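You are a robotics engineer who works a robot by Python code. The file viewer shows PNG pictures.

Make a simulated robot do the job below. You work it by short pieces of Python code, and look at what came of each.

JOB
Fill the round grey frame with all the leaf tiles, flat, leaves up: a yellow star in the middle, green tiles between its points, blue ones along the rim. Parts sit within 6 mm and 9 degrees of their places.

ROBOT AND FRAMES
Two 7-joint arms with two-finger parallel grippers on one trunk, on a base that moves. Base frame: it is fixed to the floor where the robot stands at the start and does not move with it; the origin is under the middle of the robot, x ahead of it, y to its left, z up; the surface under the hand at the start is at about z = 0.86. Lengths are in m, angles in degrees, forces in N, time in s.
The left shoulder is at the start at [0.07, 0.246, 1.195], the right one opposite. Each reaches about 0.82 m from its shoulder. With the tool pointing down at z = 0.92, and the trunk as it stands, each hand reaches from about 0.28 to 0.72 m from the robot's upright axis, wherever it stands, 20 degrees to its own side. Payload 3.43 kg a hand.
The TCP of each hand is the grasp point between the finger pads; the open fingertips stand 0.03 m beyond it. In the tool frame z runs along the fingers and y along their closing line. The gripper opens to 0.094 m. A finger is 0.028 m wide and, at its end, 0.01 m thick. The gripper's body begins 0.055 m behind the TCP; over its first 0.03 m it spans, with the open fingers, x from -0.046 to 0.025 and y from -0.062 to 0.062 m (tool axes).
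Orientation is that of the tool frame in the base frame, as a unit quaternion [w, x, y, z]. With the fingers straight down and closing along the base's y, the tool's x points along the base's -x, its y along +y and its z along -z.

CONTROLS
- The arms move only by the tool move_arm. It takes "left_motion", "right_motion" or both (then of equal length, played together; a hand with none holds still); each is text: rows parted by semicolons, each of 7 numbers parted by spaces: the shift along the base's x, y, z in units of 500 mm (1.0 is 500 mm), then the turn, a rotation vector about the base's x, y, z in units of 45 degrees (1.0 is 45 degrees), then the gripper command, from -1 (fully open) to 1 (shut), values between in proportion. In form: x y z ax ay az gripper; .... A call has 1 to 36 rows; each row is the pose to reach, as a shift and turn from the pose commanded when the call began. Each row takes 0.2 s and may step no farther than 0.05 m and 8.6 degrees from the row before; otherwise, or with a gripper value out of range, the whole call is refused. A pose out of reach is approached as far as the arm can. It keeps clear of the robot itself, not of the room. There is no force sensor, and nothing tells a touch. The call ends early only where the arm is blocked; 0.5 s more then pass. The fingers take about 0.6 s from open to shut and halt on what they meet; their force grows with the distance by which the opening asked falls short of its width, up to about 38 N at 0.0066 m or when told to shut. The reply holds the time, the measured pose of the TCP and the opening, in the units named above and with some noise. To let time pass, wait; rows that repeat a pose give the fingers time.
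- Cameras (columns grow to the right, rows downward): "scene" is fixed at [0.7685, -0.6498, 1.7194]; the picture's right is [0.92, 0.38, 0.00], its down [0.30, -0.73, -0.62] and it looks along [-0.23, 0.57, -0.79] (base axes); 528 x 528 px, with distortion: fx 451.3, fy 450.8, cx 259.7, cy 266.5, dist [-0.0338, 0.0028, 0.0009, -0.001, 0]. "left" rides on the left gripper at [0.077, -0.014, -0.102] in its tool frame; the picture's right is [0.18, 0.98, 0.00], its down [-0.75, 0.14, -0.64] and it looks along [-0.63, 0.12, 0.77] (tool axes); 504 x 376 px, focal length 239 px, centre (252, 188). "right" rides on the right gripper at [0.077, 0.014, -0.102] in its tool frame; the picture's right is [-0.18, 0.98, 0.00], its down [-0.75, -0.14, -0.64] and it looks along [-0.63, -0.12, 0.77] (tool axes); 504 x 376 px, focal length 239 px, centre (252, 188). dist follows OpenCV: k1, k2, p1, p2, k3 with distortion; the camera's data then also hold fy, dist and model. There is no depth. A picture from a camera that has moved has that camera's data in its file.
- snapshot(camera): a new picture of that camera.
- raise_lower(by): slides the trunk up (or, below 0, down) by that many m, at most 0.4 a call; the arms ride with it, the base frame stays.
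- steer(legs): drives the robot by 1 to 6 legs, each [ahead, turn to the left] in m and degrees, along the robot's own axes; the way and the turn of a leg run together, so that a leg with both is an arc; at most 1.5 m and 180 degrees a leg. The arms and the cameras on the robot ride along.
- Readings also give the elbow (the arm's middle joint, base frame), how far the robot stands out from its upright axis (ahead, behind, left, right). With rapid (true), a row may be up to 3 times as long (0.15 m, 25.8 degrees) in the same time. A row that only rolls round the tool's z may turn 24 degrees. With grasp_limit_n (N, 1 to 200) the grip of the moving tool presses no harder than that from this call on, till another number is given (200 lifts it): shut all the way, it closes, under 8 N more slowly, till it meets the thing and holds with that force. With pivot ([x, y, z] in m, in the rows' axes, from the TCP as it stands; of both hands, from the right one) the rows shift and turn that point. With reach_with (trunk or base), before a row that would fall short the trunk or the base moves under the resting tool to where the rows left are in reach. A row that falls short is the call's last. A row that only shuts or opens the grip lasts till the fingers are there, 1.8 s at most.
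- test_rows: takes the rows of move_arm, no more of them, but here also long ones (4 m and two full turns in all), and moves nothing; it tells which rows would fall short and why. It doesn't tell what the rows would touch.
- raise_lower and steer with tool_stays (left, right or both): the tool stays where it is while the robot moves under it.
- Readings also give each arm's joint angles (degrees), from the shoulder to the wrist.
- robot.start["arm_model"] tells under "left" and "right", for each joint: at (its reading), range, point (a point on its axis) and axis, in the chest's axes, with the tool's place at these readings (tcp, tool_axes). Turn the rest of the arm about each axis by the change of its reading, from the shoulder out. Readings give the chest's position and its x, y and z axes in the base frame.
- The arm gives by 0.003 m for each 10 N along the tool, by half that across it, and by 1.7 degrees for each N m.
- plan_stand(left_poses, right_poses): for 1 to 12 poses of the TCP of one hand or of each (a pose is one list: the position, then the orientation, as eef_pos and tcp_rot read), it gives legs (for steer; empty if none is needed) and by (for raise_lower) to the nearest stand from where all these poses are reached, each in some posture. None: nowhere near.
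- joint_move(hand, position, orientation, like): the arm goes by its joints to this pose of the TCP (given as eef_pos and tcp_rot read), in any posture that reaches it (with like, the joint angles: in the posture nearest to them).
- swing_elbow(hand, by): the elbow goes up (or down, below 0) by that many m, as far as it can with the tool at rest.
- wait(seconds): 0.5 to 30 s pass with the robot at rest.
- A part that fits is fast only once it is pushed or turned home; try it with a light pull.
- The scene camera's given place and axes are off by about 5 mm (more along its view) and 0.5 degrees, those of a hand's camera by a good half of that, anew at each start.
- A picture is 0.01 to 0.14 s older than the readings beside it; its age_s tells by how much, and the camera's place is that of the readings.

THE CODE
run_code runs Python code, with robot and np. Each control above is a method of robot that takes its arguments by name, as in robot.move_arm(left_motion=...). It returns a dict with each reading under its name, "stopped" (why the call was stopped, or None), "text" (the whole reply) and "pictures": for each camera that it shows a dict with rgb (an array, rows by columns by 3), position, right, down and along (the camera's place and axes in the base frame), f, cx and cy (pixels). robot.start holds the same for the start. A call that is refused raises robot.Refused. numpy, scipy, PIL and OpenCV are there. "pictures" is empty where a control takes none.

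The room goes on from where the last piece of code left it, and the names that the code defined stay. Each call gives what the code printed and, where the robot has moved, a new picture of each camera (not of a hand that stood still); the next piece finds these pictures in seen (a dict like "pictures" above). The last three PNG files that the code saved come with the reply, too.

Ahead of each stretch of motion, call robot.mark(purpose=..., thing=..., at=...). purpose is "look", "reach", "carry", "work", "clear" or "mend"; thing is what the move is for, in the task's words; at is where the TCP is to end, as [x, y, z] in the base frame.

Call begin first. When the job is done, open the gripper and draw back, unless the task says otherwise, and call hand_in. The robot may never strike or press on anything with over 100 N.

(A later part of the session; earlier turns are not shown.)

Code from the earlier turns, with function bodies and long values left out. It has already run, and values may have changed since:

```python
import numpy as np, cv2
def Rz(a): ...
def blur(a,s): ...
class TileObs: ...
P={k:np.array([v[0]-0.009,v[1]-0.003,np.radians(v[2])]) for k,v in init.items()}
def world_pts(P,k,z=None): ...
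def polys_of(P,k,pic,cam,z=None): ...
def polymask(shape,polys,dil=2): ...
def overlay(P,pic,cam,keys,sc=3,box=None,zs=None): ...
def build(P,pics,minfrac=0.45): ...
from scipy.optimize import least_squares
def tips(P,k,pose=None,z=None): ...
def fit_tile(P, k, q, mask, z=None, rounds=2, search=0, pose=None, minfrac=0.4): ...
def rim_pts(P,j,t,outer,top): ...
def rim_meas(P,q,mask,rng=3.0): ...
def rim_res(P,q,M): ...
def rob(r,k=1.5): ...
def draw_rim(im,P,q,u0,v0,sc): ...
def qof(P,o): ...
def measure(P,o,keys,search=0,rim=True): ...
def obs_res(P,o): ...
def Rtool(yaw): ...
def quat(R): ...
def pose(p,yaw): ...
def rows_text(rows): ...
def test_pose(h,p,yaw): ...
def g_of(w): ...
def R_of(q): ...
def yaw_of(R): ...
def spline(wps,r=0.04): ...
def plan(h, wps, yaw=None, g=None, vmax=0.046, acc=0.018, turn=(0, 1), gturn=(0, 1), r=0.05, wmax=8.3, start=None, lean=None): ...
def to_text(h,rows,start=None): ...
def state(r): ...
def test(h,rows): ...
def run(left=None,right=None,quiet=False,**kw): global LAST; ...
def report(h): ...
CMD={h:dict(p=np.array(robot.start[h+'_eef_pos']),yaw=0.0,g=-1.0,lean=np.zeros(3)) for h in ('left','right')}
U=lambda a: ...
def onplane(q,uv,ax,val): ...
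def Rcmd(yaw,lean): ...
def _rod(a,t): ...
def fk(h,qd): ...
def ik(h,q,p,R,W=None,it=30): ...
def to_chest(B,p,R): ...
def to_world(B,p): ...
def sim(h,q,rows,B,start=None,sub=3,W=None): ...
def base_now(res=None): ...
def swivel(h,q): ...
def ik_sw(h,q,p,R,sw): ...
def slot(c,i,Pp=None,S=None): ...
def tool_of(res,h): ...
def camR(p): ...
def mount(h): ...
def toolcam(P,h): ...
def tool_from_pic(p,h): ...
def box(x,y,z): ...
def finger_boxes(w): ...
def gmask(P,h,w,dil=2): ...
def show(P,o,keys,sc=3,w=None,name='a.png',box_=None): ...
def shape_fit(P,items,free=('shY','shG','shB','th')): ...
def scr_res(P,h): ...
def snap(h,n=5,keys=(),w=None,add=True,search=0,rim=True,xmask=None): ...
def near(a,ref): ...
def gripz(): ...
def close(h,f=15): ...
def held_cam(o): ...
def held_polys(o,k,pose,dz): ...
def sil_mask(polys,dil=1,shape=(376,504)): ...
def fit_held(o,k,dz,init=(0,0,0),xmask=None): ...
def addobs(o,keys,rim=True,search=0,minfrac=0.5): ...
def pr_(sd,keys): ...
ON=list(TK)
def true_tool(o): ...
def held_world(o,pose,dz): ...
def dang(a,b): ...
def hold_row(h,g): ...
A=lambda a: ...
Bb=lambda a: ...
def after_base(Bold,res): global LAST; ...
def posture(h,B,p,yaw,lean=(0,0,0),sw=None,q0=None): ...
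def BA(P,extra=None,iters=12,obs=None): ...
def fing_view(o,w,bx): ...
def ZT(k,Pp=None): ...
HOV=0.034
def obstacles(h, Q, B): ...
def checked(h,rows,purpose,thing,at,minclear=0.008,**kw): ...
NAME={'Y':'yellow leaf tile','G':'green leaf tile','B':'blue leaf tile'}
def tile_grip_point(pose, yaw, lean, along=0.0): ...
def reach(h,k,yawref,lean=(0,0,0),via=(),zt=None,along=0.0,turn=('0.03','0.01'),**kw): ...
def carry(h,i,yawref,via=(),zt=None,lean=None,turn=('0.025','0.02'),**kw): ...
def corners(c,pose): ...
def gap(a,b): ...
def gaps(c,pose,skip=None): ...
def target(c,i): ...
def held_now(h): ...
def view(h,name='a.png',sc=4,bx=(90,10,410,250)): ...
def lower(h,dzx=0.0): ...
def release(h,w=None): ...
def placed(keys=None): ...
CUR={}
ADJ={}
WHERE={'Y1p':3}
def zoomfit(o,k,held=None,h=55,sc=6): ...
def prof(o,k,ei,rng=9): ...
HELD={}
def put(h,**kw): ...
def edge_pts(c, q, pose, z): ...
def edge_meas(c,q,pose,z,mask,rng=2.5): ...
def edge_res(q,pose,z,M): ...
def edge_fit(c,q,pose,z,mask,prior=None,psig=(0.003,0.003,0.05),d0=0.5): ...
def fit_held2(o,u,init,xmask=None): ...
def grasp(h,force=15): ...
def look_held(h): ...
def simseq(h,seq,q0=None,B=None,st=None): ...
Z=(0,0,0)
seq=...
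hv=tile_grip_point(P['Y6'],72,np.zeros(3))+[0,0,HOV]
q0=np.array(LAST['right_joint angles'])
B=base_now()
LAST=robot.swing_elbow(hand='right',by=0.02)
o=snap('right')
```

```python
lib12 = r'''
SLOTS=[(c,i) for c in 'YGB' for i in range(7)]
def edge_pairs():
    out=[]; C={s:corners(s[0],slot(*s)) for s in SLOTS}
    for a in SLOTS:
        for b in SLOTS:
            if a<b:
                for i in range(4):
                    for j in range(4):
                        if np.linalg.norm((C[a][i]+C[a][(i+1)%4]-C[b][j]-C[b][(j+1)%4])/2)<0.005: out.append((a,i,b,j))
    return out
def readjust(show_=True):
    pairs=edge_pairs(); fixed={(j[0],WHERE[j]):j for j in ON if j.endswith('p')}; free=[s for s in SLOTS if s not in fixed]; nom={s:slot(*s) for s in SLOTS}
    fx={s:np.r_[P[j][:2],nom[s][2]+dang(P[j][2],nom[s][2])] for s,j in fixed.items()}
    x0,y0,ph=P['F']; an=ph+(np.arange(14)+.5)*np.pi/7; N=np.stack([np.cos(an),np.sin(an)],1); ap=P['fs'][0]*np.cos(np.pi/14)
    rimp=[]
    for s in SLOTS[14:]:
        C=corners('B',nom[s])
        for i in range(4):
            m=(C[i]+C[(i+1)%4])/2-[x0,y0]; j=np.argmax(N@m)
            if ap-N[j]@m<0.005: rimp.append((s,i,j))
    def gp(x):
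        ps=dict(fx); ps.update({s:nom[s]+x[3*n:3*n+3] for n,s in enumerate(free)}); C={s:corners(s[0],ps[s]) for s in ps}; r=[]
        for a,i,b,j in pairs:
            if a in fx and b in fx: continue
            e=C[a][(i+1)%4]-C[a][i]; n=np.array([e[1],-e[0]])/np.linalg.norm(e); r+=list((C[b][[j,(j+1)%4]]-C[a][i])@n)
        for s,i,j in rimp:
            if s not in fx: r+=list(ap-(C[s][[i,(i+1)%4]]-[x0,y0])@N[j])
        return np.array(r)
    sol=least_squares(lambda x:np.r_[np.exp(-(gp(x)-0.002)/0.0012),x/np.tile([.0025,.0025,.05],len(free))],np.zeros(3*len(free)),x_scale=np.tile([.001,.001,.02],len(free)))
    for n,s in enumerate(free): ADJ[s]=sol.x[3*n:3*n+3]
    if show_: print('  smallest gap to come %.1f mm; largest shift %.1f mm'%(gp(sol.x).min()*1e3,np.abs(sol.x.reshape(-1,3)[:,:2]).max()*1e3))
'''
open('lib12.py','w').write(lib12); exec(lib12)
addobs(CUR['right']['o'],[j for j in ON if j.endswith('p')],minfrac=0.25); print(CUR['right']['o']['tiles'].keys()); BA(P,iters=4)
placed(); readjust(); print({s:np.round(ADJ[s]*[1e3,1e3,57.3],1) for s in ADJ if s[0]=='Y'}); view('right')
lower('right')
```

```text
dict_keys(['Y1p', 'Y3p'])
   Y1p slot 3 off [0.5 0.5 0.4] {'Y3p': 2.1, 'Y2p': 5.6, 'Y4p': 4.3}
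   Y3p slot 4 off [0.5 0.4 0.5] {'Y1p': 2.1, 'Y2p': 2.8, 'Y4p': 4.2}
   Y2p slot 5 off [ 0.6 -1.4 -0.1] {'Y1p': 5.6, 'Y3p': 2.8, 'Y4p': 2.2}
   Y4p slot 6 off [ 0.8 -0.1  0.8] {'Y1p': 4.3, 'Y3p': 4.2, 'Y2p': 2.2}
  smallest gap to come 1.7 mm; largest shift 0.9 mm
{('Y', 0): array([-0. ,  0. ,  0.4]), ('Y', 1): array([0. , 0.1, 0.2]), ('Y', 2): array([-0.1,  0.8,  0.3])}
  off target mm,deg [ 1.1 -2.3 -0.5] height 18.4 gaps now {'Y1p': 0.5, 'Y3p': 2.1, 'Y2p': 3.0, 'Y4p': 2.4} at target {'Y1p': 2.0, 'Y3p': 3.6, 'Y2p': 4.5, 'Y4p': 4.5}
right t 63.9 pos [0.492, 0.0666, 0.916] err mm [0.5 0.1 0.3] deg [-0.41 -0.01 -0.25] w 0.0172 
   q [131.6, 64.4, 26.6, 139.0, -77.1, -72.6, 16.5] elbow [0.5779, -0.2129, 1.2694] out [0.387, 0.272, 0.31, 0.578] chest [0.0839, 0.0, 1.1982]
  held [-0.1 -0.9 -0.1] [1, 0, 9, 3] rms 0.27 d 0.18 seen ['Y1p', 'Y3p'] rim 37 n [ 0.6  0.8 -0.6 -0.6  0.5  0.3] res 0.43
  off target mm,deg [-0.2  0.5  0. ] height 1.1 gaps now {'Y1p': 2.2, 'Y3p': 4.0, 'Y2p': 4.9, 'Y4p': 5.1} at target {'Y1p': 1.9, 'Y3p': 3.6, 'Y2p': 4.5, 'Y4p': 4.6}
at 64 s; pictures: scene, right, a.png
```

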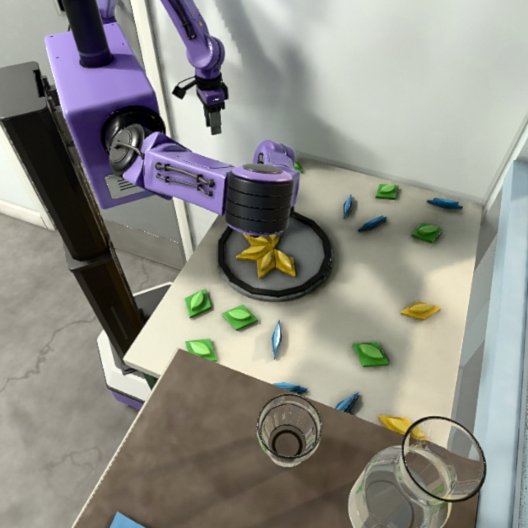

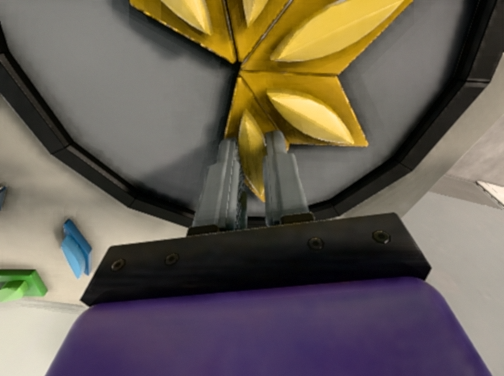

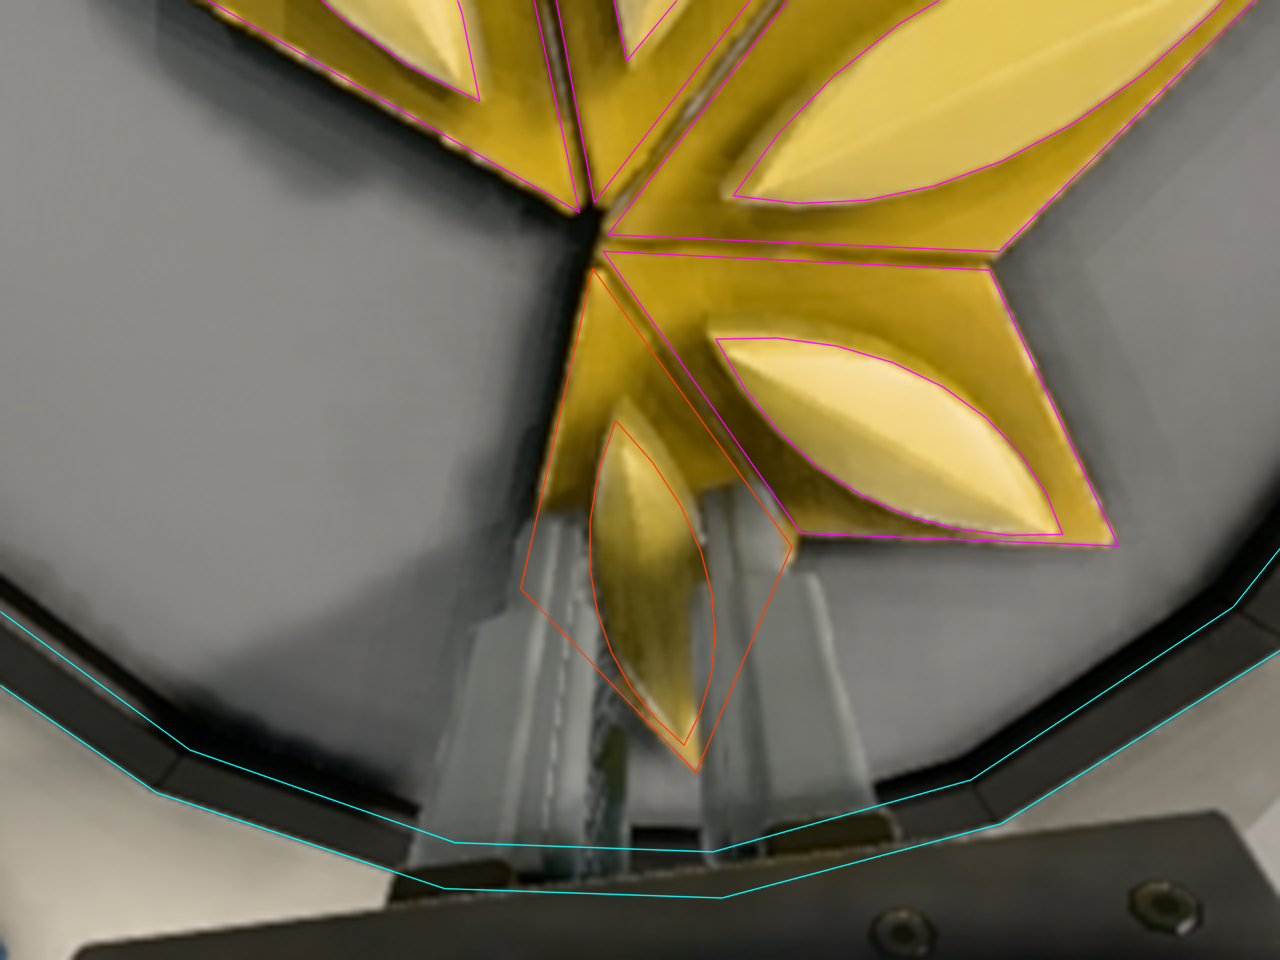

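```python
src=open('lib11.py').read(); src=src[src.index('def look_held'):].replace("u['held'].append(f['pose'])","f['pose']=f['pose'] if min(f['n'][1:3])>=4 else u['held'][-1]; u['held'].append(f['pose'])"); exec(src)
u=CUR['right']; u['held'][-1]=u['held'][-2]; HELD['Y6p']=('right',held_now('right')[0],CMD['right']['yaw'],np.array(u['held']))
release('right'); readjust()
q,st=simseq('right',seq[2:4])
reach('right','Y5',30,minclear=0.03); grasp('right'); carry('right',1,64,minclear=0.03);
```

```text
Y6p slot 2 off [-0.2  1.3 -0.2] {'Y1p': 1.7, 'Y3p': 3.6, 'Y2p': 5.1, 'Y4p': 4.8}
  smallest gap to come 1.7 mm; largest shift 0.9 mm
   Y5 [105.  52.  31.  50. -29. -75.  20.] elbow [ 0.599 -0.14   1.223] sw -44 err 0.0 q3 50 140 clear [0.29, 0.141, 0.142]
   s1 [139.  62.  18. 133. -73. -67.  57.] elbow [ 0.57  -0.215  1.288] sw -61 err 0.0 q3 51 133 clear [0.292, 0.182, 0.168]
reach 14 rows; sim end [111.  54.  30.  53. -30. -79.  22.] clear wall,counter,glass [0.29, 0.142, 0.142] 
right t 67.7 pos [0.8784, -0.0128, 0.935] err mm [-1.2 -1.5  1.5] deg [-0.03  0.11  0.11] w 0.0332 
   q [112.8, 53.3, 27.4, 53.9, -28.1, -77.9, 21.9] elbow [0.598, -0.1478, 1.2444] out [0.593, 0.272, 0.31, 0.631] chest [0.0853, -0.0008, 1.1959]
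  seen ['Y5'] moved mm [ 0.3 -1.4 -0. ] n [ 0.5 -0.1 -0.   0.1  0.4  0.1]
  correction mm [  1.7  -0.3 -34. ] deg -0.1 true z - cmd 0.1
  before closing: colour [ 0.4 -0.3 -0.2] edges [ 1.3 -0.2  0.8] [7, 8, 8, 6] 0.44 expected [0. 0. 0.]
right t 70.2 pos [0.8805, -0.0114, 0.8997] err mm [-0.8  0.2  0.2] deg [-0.03  0.11 -0.1 ] w 0.0173 
   q [106.2, 51.5, 28.6, 50.1, -26.3, -74.2, 18.9] elbow [0.5986, -0.1381, 1.2253] out [0.595, 0.272, 0.311, 0.633] chest [0.0852, -0.0007, 1.1958]
  held [ 0.7 -0.6  0.5] [1, 9, 8, 1] rms 0.21 d 0.16
carry 12 rows; sim end [147.  59.  14. 134. -69. -65.  56.] clear wall,counter,glass [0.293, 0.199, 0.18] 
right t 73.3 pos [0.5325, 0.0637, 0.9334] err mm [-2.2 -0.5  0.5] deg [ 0.06 -0.1  -0.3 ] w 0.0172 
   q [143.8, 63.5, 17.0, 134.4, -70.2, -70.0, 57.9] elbow [0.5641, -0.2258, 1.2942] out [0.414, 0.272, 0.31, 0.581] chest [0.0834, 0.0002, 1.199]
  held [ 0.7 -0.6  0.5] [1, 1, 9, 4] rms 0.45 d 0.53 seen ['Y1p', 'Y4p', 'Y6p'] rim 57 n [ 0.2 -0.3  0.1  0.8  0.5  0.4] res 0.43
  off target mm,deg [-2.1 -0.7 -0.2] height 17.5 gaps now {'Y1p': 0.5, 'Y3p': 1.7, 'Y2p': 5.5, 'Y4p': 5.2, 'Y6p': 0.3} at target {'Y1p': 2.8, 'Y3p': 3.1, 'Y2p': 4.6, 'Y4p': 4.3, 'Y6p': 2.6}
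at 73 s; pictures: scene, right, a.png
```

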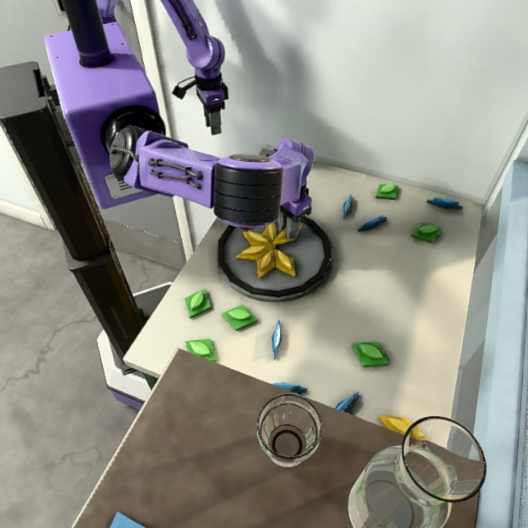

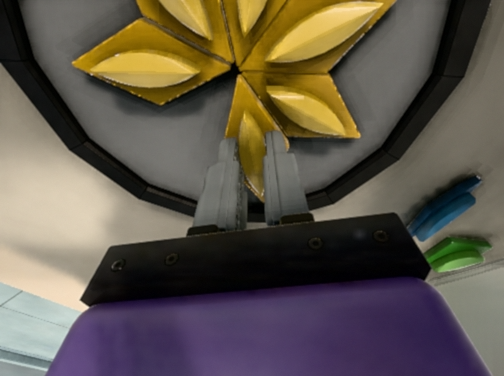

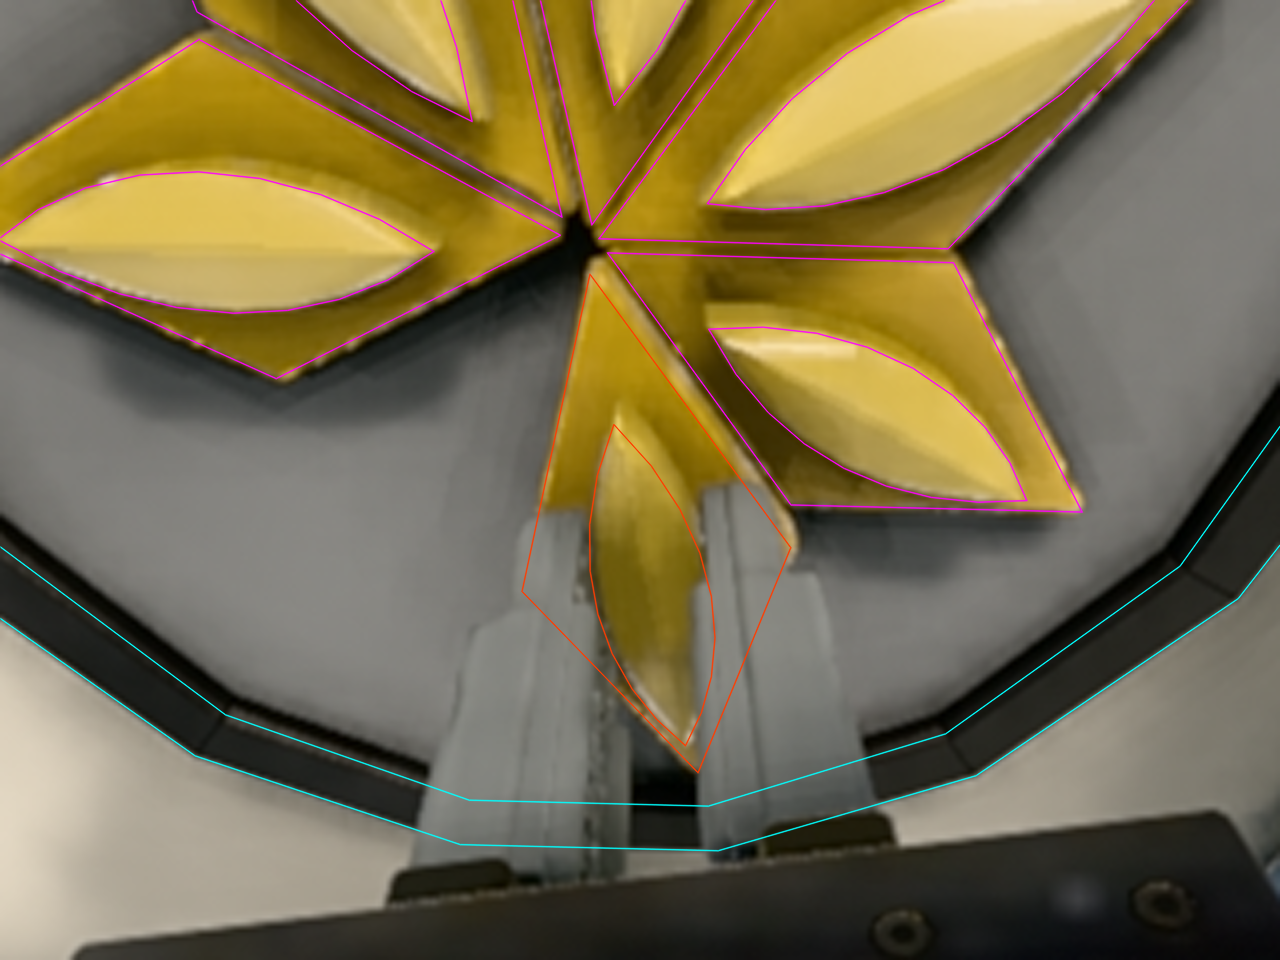

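```python
put('right'); readjust()
seq2=[('Y7',P['Y7'][:2],.9,-9,Z),('s0',slot('Y',0)[:2],.915,13,Z),('G4',P['G4'][:2],.9,-12,Z),('g1',slot('G',1)[:2],.915,0,Z)]
simseq('right',seq2); print(swivel('right',LAST['right_joint angles']))
q0=np.array(LAST['right_joint angles']); B=base_now()
for sw in (-50,-40,-30):
    q1,e=ik_sw('right',q0,*to_chest(B,CMD['right']['p'],Rcmd(CMD['right']['yaw'],np.zeros(3))),sw); print(sw,np.round(q1),to_world(B,fk('right',q1)[2][3])); simseq('right',seq2,q1)
```

```text
right t 74.7 pos [0.5357, 0.0654, 0.9171] err mm [-1.1  0.5  1.3] deg [ 0.   0.  -0.3] w 0.0172 
   q [139.8, 62.3, 17.5, 132.8, -73.1, -66.9, 57.4] elbow [0.5684, -0.2154, 1.2885] out [0.417, 0.272, 0.31, 0.578] chest [0.0836, 0.0002, 1.199]
  held [ 0.4 -0.1 -0. ] [0, 9, 9, 2] rms 0.17 d 1.01 seen ['Y1p', 'Y4p', 'Y6p'] rim 49 n [-0.2 -1.1 -0.4  1.5  0.1  0. ] res 0.44
  off target mm,deg [ 0.9 -0.3 -0.3] height 1.1 gaps now {'Y1p': 3.4, 'Y3p': 3.8, 'Y2p': 4.1, 'Y4p': 4.0, 'Y6p': 3.8} at target {'Y1p': 2.7, 'Y3p': 3.1, 'Y2p': 4.6, 'Y4p': 4.4, 'Y6p': 3.1}
   Y5p slot 1 off [ 0.3 -1.3 -0.4] {'Y1p': 2.8, 'Y3p': 3.2, 'Y2p': 3.7, 'Y4p': 3.5, 'Y6p': 3.4}
  smallest gap to come 1.6 mm; largest shift 1.3 mm
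   Y7 [103.  67.   9.  30.  -0. -79.  21.] elbow [ 0.583 -0.22   1.197] sw -21 err 0.0 q3 30 134 clear [0.292, 0.025, 0.063]
   s0 [149.  21.  -9. 132. -40. -22.  63.] elbow [ 0.5   -0.082  1.415] sw -14 err 0.0 q3 32 133 clear [0.329, 0.025, 0.063]
   G4 [150.  58. -24.  83. -27. -53.  46.] elbow [ 0.556 -0.228  1.309] sw -28 err 0.0 q3 83 133 clear [0.329, 0.152, 0.174]
   g1 [144.   8.   5. 129. -27. -21.  81.] elbow [ 0.468 -0.01   1.416] sw -10 err 0.0 q3 84 131 clear [0.251, 0.152, 0.176]
-61.563856221729665
-50 [144.  52.  10. 132. -71. -55.  53.] [ 0.5606 -0.1825  1.3316]
   Y7 [103.  67.   9.  30.  -0. -79.  21.] elbow [ 0.583 -0.22   1.197] sw -21 err 0.0 q3 30 134 clear [0.292, 0.025, 0.063]
   s0 [149.  22.  -9. 132. -40. -22.  63.] elbow [ 0.501 -0.083  1.415] sw -14 err 0.0 q3 32 133 clear [0.329, 0.025, 0.063]
   G4 [150.  58. -24.  83. -27. -53.  46.] elbow [ 0.556 -0.228  1.309] sw -28 err 0.0 q3 83 133 clear [0.329, 0.152, 0.174]
   g1 [144.   8.   5. 129. -27. -21.  81.] elbow [ 0.469 -0.01   1.416] sw -10 err 0.0 q3 84 131 clear [0.251, 0.152, 0.176]
-40 [146.  42.   6. 132. -67. -45.  48.] [ 0.5474 -0.1504  1.3633]
   Y7 [103.  67.   9.  30.  -0. -79.  21.] elbow [ 0.583 -0.22   1.197] sw -21 err 0.0 q3 30 134 clear [0.292, 0.025, 0.063]
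   s0 [149.  21.  -9. 132. -40. -22.  63.] elbow [ 0.5   -0.082  1.415] sw -14 err 0.0 q3 32 133 clear [0.329, 0.025, 0.063]
   G4 [150.  58. -24.  83. -27. -53.  46.] elbow [ 0.556 -0.228  1.309] sw -28 err 0.0 q3 83 133 clear [0.329, 0.152, 0.174]
   g1 [144.   8.   5. 129. -27. -21.  81.] elbow [ 0.468 -0.01   1.416] sw -10 err 0.0 q3 84 131 clear [0.251, 0.152, 0.176]
-30 [147.  32.   3. 132. -61. -35.  42.] [ 0.5294 -0.1155  1.389 ]
   Y7 [103.  67.   9.  30.  -0. -79.  21.] elbow [ 0.583 -0.22   1.197] sw -21 err 0.0 q3 30 134 clear [0.292, 0.025, 0.063]
   s0 [149.  21.  -9. 132. -40. -22.  63.] elbow [ 0.5   -0.082  1.415] sw -14 err 0.0 q3 32 133 clear [0.329, 0.025, 0.063]
   G4 [150.  58. -24.  83. -27. -53.  46.] elbow [ 0.556 -0.228  1.309] sw -28 err 0.0 q3 83 133 clear [0.329, 0.152, 0.174]
   g1 [144.   8.   5. 129. -27. -21.  81.] elbow [ 0.468 -0.01   1.416] sw -10 err 0.0 q3 84 131 clear [0.251, 0.152, 0.176]
at 75 s; pictures: scene, right, a.png
```

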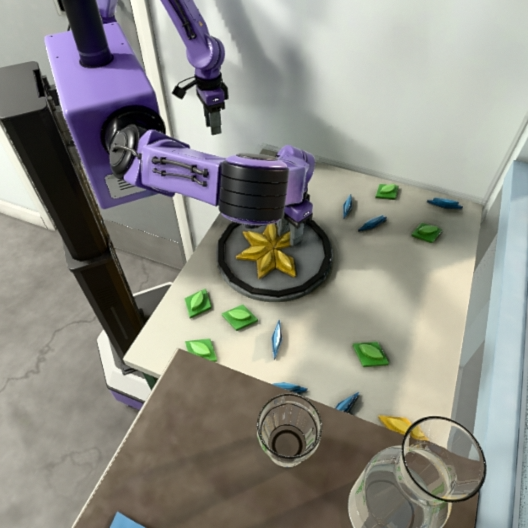

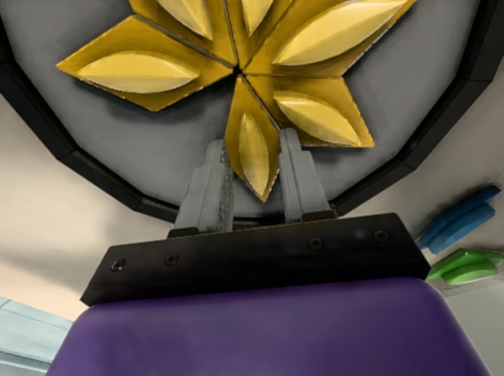

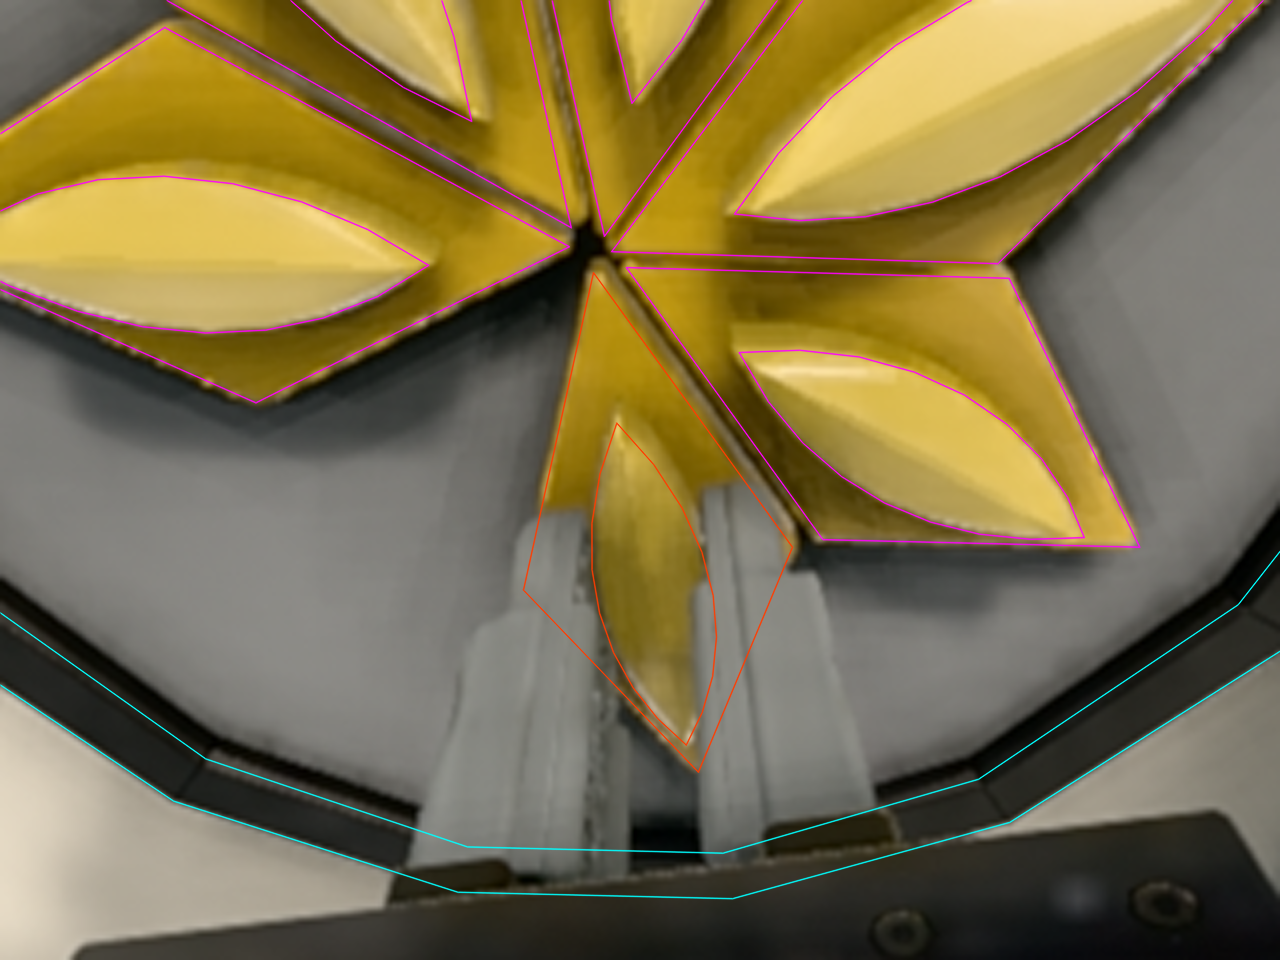

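```python
o=reach('right','Y7',-9,minclear=0.02); show(P,o,ON,w=o['w']);
```

```text
reach 14 rows; sim end [117.  68.   2.  35.  -6. -81.  24.] clear wall,counter,glass [0.292, 0.025, 0.063] 
right t 78.9 pos [0.8939, -0.29, 0.9339] err mm [ 0.5 -0.4  0.2] deg [ 0.03  0.46 -0.06] w 0.0332 
   q [117.1, 63.4, -12.1, 35.5, 9.4, -79.6, 19.1] elbow [0.5841, -0.2151, 1.2304] out [0.415, 0.272, 0.31, 0.843] chest [0.0845, -0.0004, 1.1962]
  seen ['Y7'] moved mm [ 1.4 -1.5  0.2] n [ 0.4 -0.2 -0.1  0.2  0.3  0.1]
at 79 s; pictures: scene, right, a.png
```

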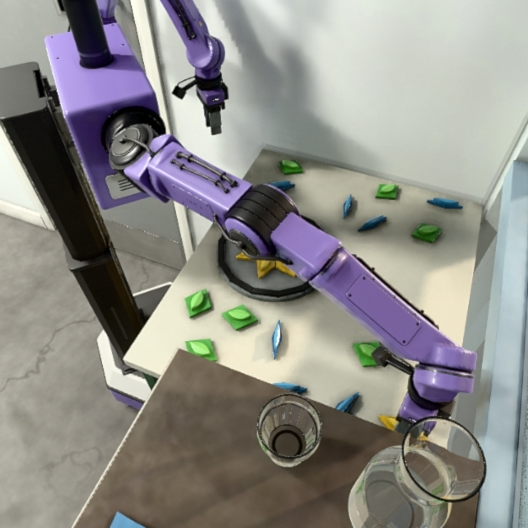

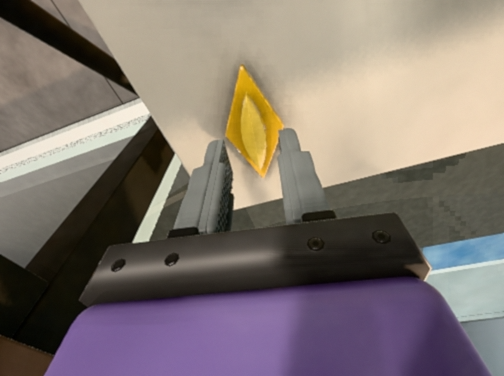

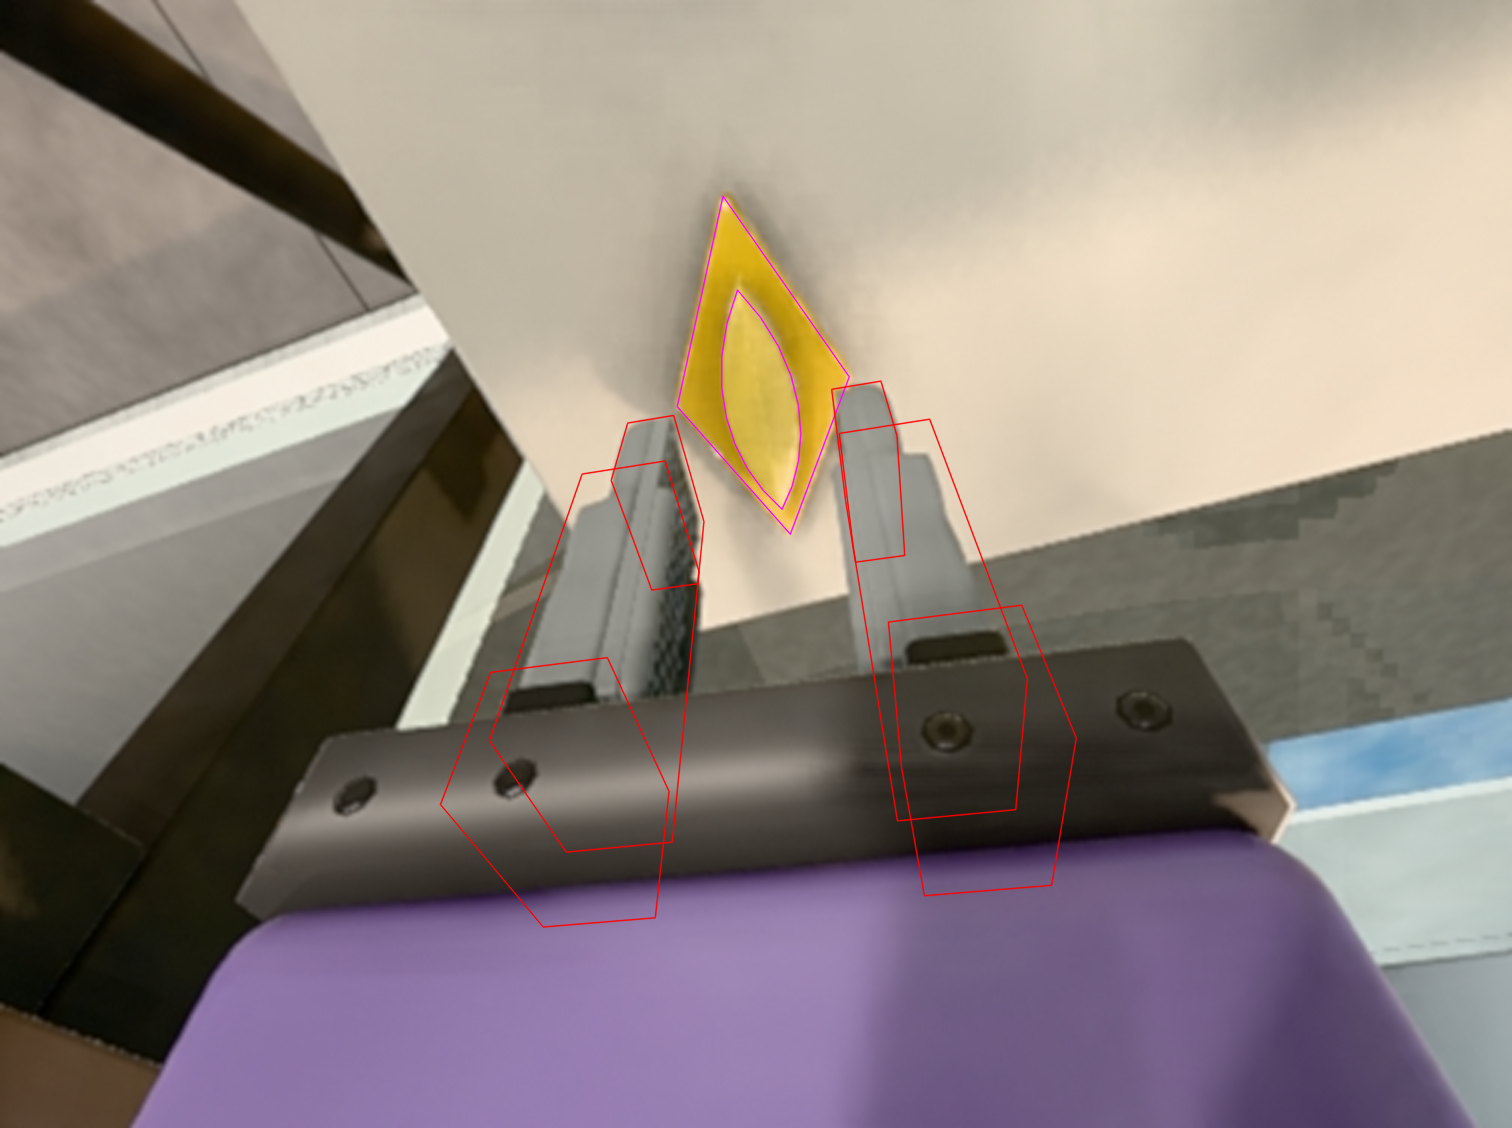

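```python
grasp('right'); ADJ[('Y',0)]=ADJ[('Y',0)]+np.array([np.cos(.227),np.sin(.227),0])*0.001; carry('right',0,13,minclear=0.02);
```

```text
correction mm [  1.4  -1.  -33.9] deg 0.4 true z - cmd 0.6
  before closing: colour [ 0.6  0.1 -0.2] edges [1.3 0.1 0.6] [7, 8, 8, 4] 0.41 expected [0. 0. 0.]
right t 81.5 pos [0.8942, -0.2909, 0.9] err mm [-0.6 -0.3  0.3] deg [ 0.    0.   -0.13] w 0.0169 
   q [102.1, 63.5, -3.4, 28.8, 14.4, -79.1, 16.5] elbow [0.5869, -0.2076, 1.1956] out [0.415, 0.272, 0.311, 0.845] chest [0.0841, -0.0003, 1.1962]
  held [ 0.7 -0.8  0.4] [0, 9, 8, 2] rms 0.2 d 0.1
carry 14 rows; sim end [152.  11. -12. 133.  -8. -20.  35.] clear wall,counter,glass [0.328, 0.024, 0.062] 
right t 85.2 pos [0.5632, 0.0302, 0.9314] err mm [-0.5 -1.3 -1.4] deg [ 0.22  0.14 -0.26] w 0.0169 
   q [151.5, 9.5, -12.5, 133.3, -1.9, -19.6, 29.2] elbow [0.4637, -0.0419, 1.4351] out [0.404, 0.272, 0.311, 0.376] chest [0.0835, 0.0009, 1.1974]
  held [ 0.3 -0.   0.5] [0, 9, 8, 1] rms 0.2 d 1.21 seen ['Y2p', 'Y4p', 'Y6p', 'Y5p'] rim 57 n [ 0.1 -0.1  0.5  0.1  0.  -0.3] res 0.45
  off target mm,deg [-1.7 -0.2 -0.2] height 17.5 gaps now {'Y1p': 3.8, 'Y3p': 4.1, 'Y2p': 4.5, 'Y4p': 2.0, 'Y5p': 1.6} at target {'Y1p': 4.8, 'Y3p': 5.6, 'Y2p': 5.5, 'Y4p': 2.6, 'Y5p': 2.4}
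at 85 s; pictures: scene, right, a.png
```

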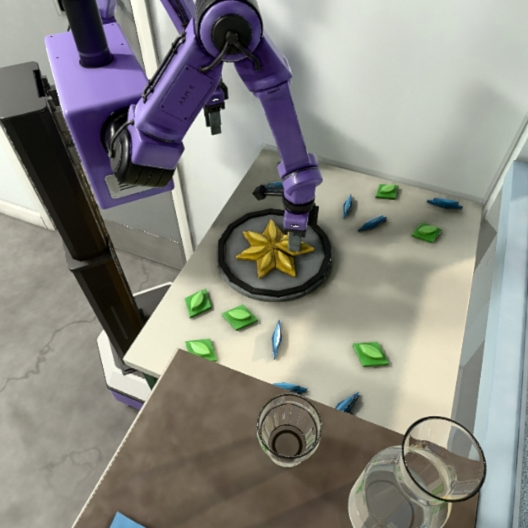

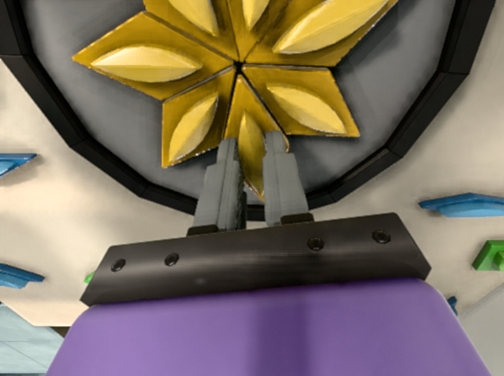

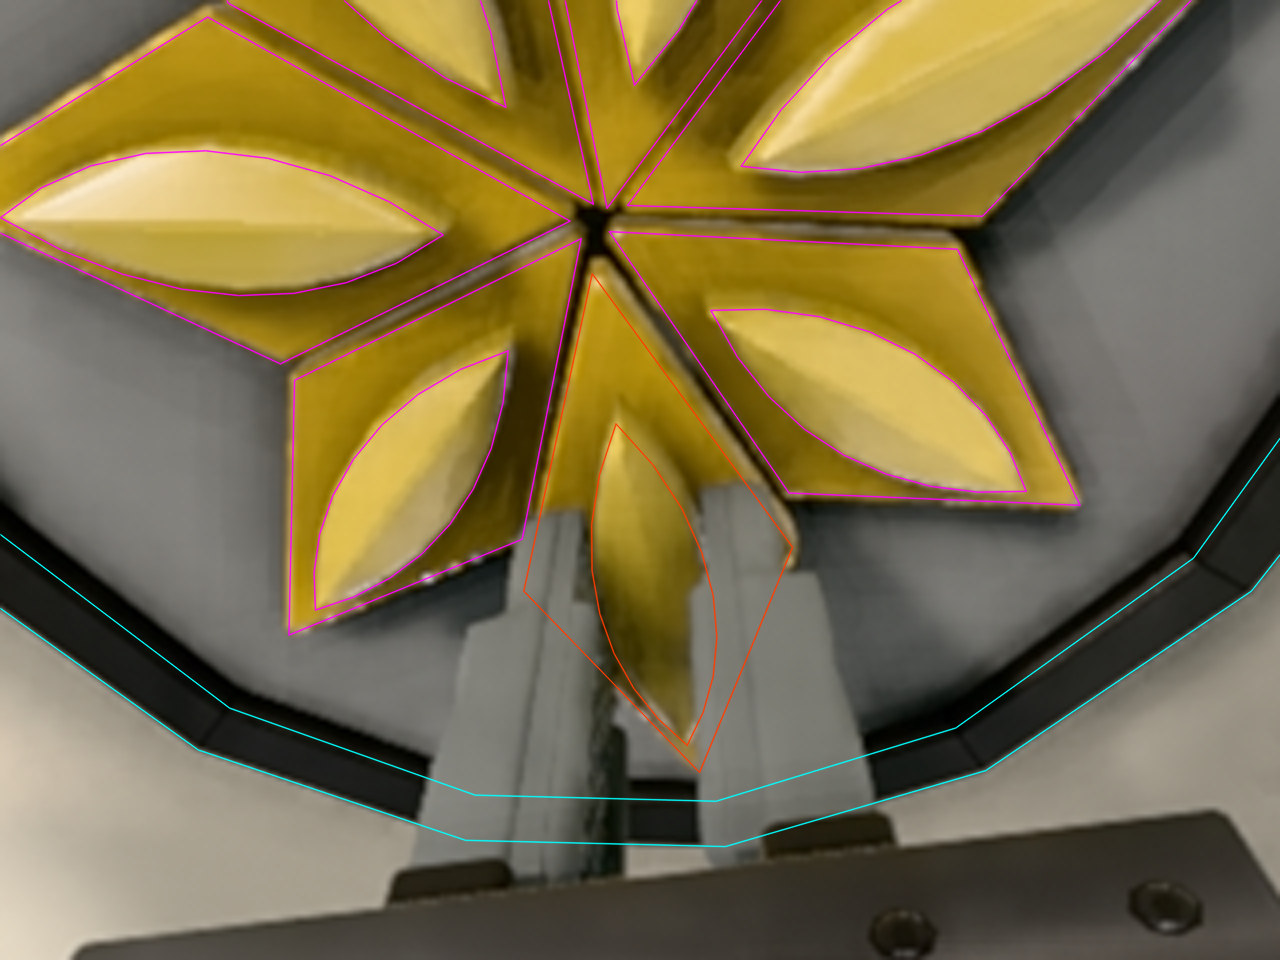

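```python
def lower(h,dzx=0.0,out=0.0):
    u=CUR[h]; k=u['k']; c=CMD[h]; hw,zb=held_now(h); s=target(k[0],u['slot'])
    tg=np.r_[c['p'][:2]+s[:2]-hw[:2],u['zg']+P['fs'][4]+dzx]; yaw=c['yaw']+np.degrees(dang(s[2],hw[2])); assert np.linalg.norm((tg-c['p'])[:2])<0.006
    rad=np.r_[s[:2]-P['F'][:2],0]; rad*=out/np.linalg.norm(rad); z1=min(0.012,c['p'][2]-tg[2]-0.001)
    rows=plan(h,[tg+rad+[0,0,z1]]+([tg+rad+[0,0,0.002]] if out else [])+[tg],yaw=yaw,turn=(0,0.35),acc=0.003,r=0.004 if not out else 0.002)
    robot.mark(purpose='carry',thing=NAME[k[0]],at=[float(v) for v in tg]); run(**{h:rows}); look_held(h); view(h)
readjust(); lower('right',out=0.002,dzx=-0.0005)
```

```text
smallest gap to come 1.6 mm; largest shift 1.3 mm
right t 86.5 pos [0.5635, 0.0312, 0.9149] err mm [-0.6 -0.3 -0.4] deg [ 0.21  0.14 -0.19] w 0.0169 
   q [147.8, 10.1, -12.2, 132.1, -2.6, -16.6, 28.4] elbow [0.4736, -0.0349, 1.4234] out [0.404, 0.272, 0.31, 0.377] chest [0.0838, 0.0008, 1.1974]
  held [ 0.3 -0.   0.5] [0, 6, 3, 2] rms 0.65 d 0.38 seen ['Y2p', 'Y4p', 'Y6p', 'Y5p'] rim 49 n [ 0.1 -0.1  0.2  0.2  0.4  0.2] res 0.4
  off target mm,deg [1.1 0.5 0.1] height 0.3 gaps now {'Y1p': 4.4, 'Y3p': 5.3, 'Y2p': 5.8, 'Y4p': 2.9, 'Y5p': 2.3} at target {'Y1p': 4.0, 'Y3p': 4.5, 'Y2p': 4.6, 'Y4p': 2.1, 'Y5p': 2.0}
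at 87 s; pictures: scene, right, a.png
```

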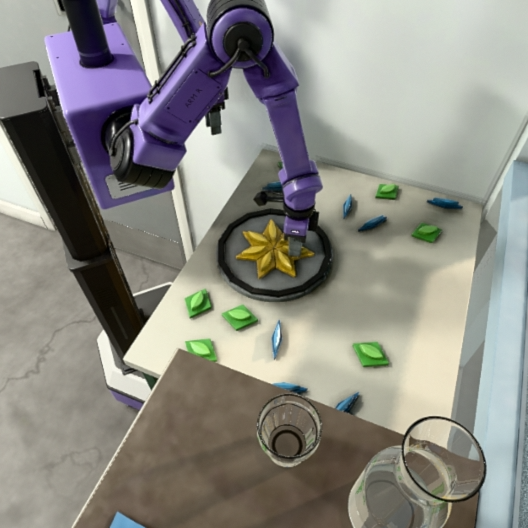

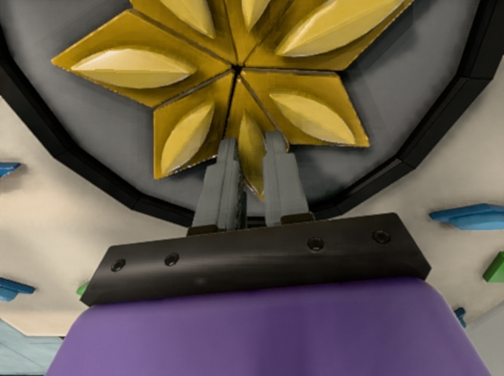

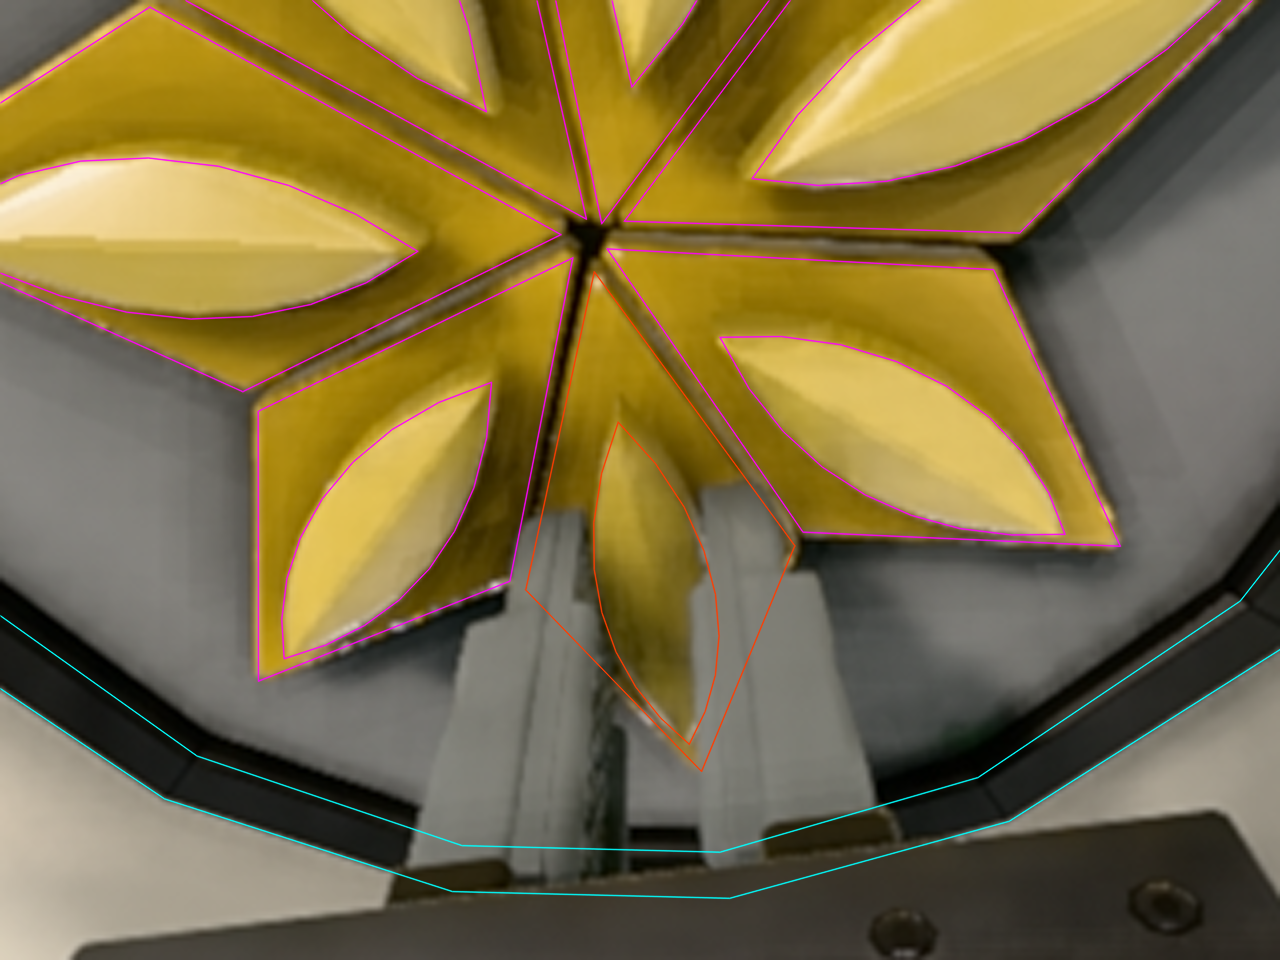

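```python
def nudge(h,d,dyaw=0.0,dz=0.0):
    c=CMD[h]; tg=c['p']+np.r_[d,dz]; robot.mark(purpose='carry',thing=NAME[CUR[h]['k'][0]],at=[float(v) for v in tg])
    run(**{h:[np.r_[tg,c['yaw']+dyaw,c['g'],c['lean']]]},quiet=True); look_held(h); view(h)
hw,_=held_now('right'); s=slot('Y',0); print(np.round((hw-s)*1e3,1),ADJ[('Y',0)])
nudge('right',(target('Y',0)-hw)[:2]-0.0005*np.array([np.cos(.227),np.sin(.227)]))
u=CUR['right']; HELD['Y7p']=('right',held_now('right')[0],CMD['right']['yaw'],np.array(u['held'])); release('right'); placed(); readjust()
for j,(h,hw,yw,hp) in HELD.items(): print(j,'final minus held, along/side mm',np.round((Rz(np.radians(yw))[:2,:2].T@(P[j]-hw)[:2])*1e3,1),round(np.degrees(dang(P[j][2],hw[2])),1))
pr_(BA(P,iters=3),['c_left','c_right','z0','F','fs'])
```

```text
[1.6 0.1 2.6] [ 0.0005 -0.0004  0.0016]
Traceback (most recent call last):
  File "code49", line 6, in <module>
    nudge('right',(target('Y',0)-hw)[:2]-0.0005*np.array([np.cos(.227),np.sin(.227)]))
    ~~~~~^^^^^^^^^^^^^^^^^^^^^^^^^^^^^^^^^^^^^^^^^^^^^^^^^^^^^^^^^^^^^^^^^^^^^^^^^^^^^
  File "code49", line 4, in nudge
    run(**{h:[np.r_[tg,c['yaw']+dyaw,c['g'],c['lean']]]},quiet=True); look_held(h); view(h)
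                                                                      ~~~~~~~~~^^^
TypeError: 'NoneType' object is not subscriptable
at 87 s; pictures: scene
```

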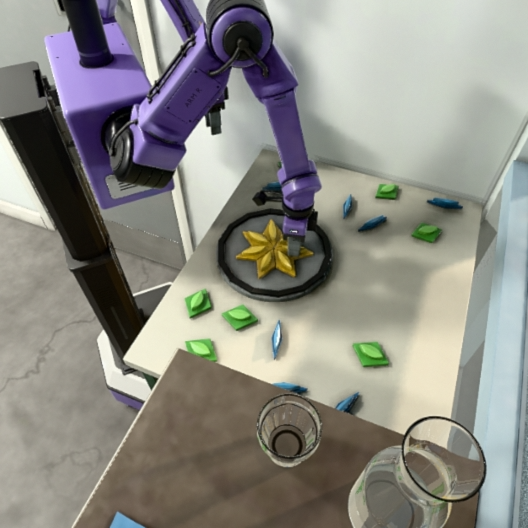

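```python
src=open('lib11.py').read(); src=src[src.index('def look_held'):].replace("u['held'].append(f['pose'])","f=f or dict(n=[0,0,0,0],rms=0,d=0); f['pose']=f['pose'] if min(f['n'][1:3])>=4 else u['held'][-1]; u['held'].append(f['pose'])"); exec(src)
look_held('right'); view('right'); hw,_=held_now('right'); print(np.round((hw-slot('Y',0))*1e3,1))
```

```text
held [ 0.3 -0.   0.5] [0, 0, 0, 0] rms 0 d 0 seen ['Y2p', 'Y4p', 'Y6p', 'Y5p'] rim 48 n [-0.2  0.5 -0.5 -0.1  0.1 -0.2] res 0.46
  off target mm,deg [-1.1  0.2 -0. ] height 0.2 gaps now {'Y1p': 3.1, 'Y3p': 3.3, 'Y2p': 4.5, 'Y4p': 2.1, 'Y6p': 5.6, 'Y5p': 1.2} at target {'Y1p': 4.0, 'Y3p': 4.4, 'Y2p': 4.7, 'Y4p': 2.2, 'Y5p': 2.1}
[-0.6 -0.1  1.4]
at 87 s; pictures: a.png
```

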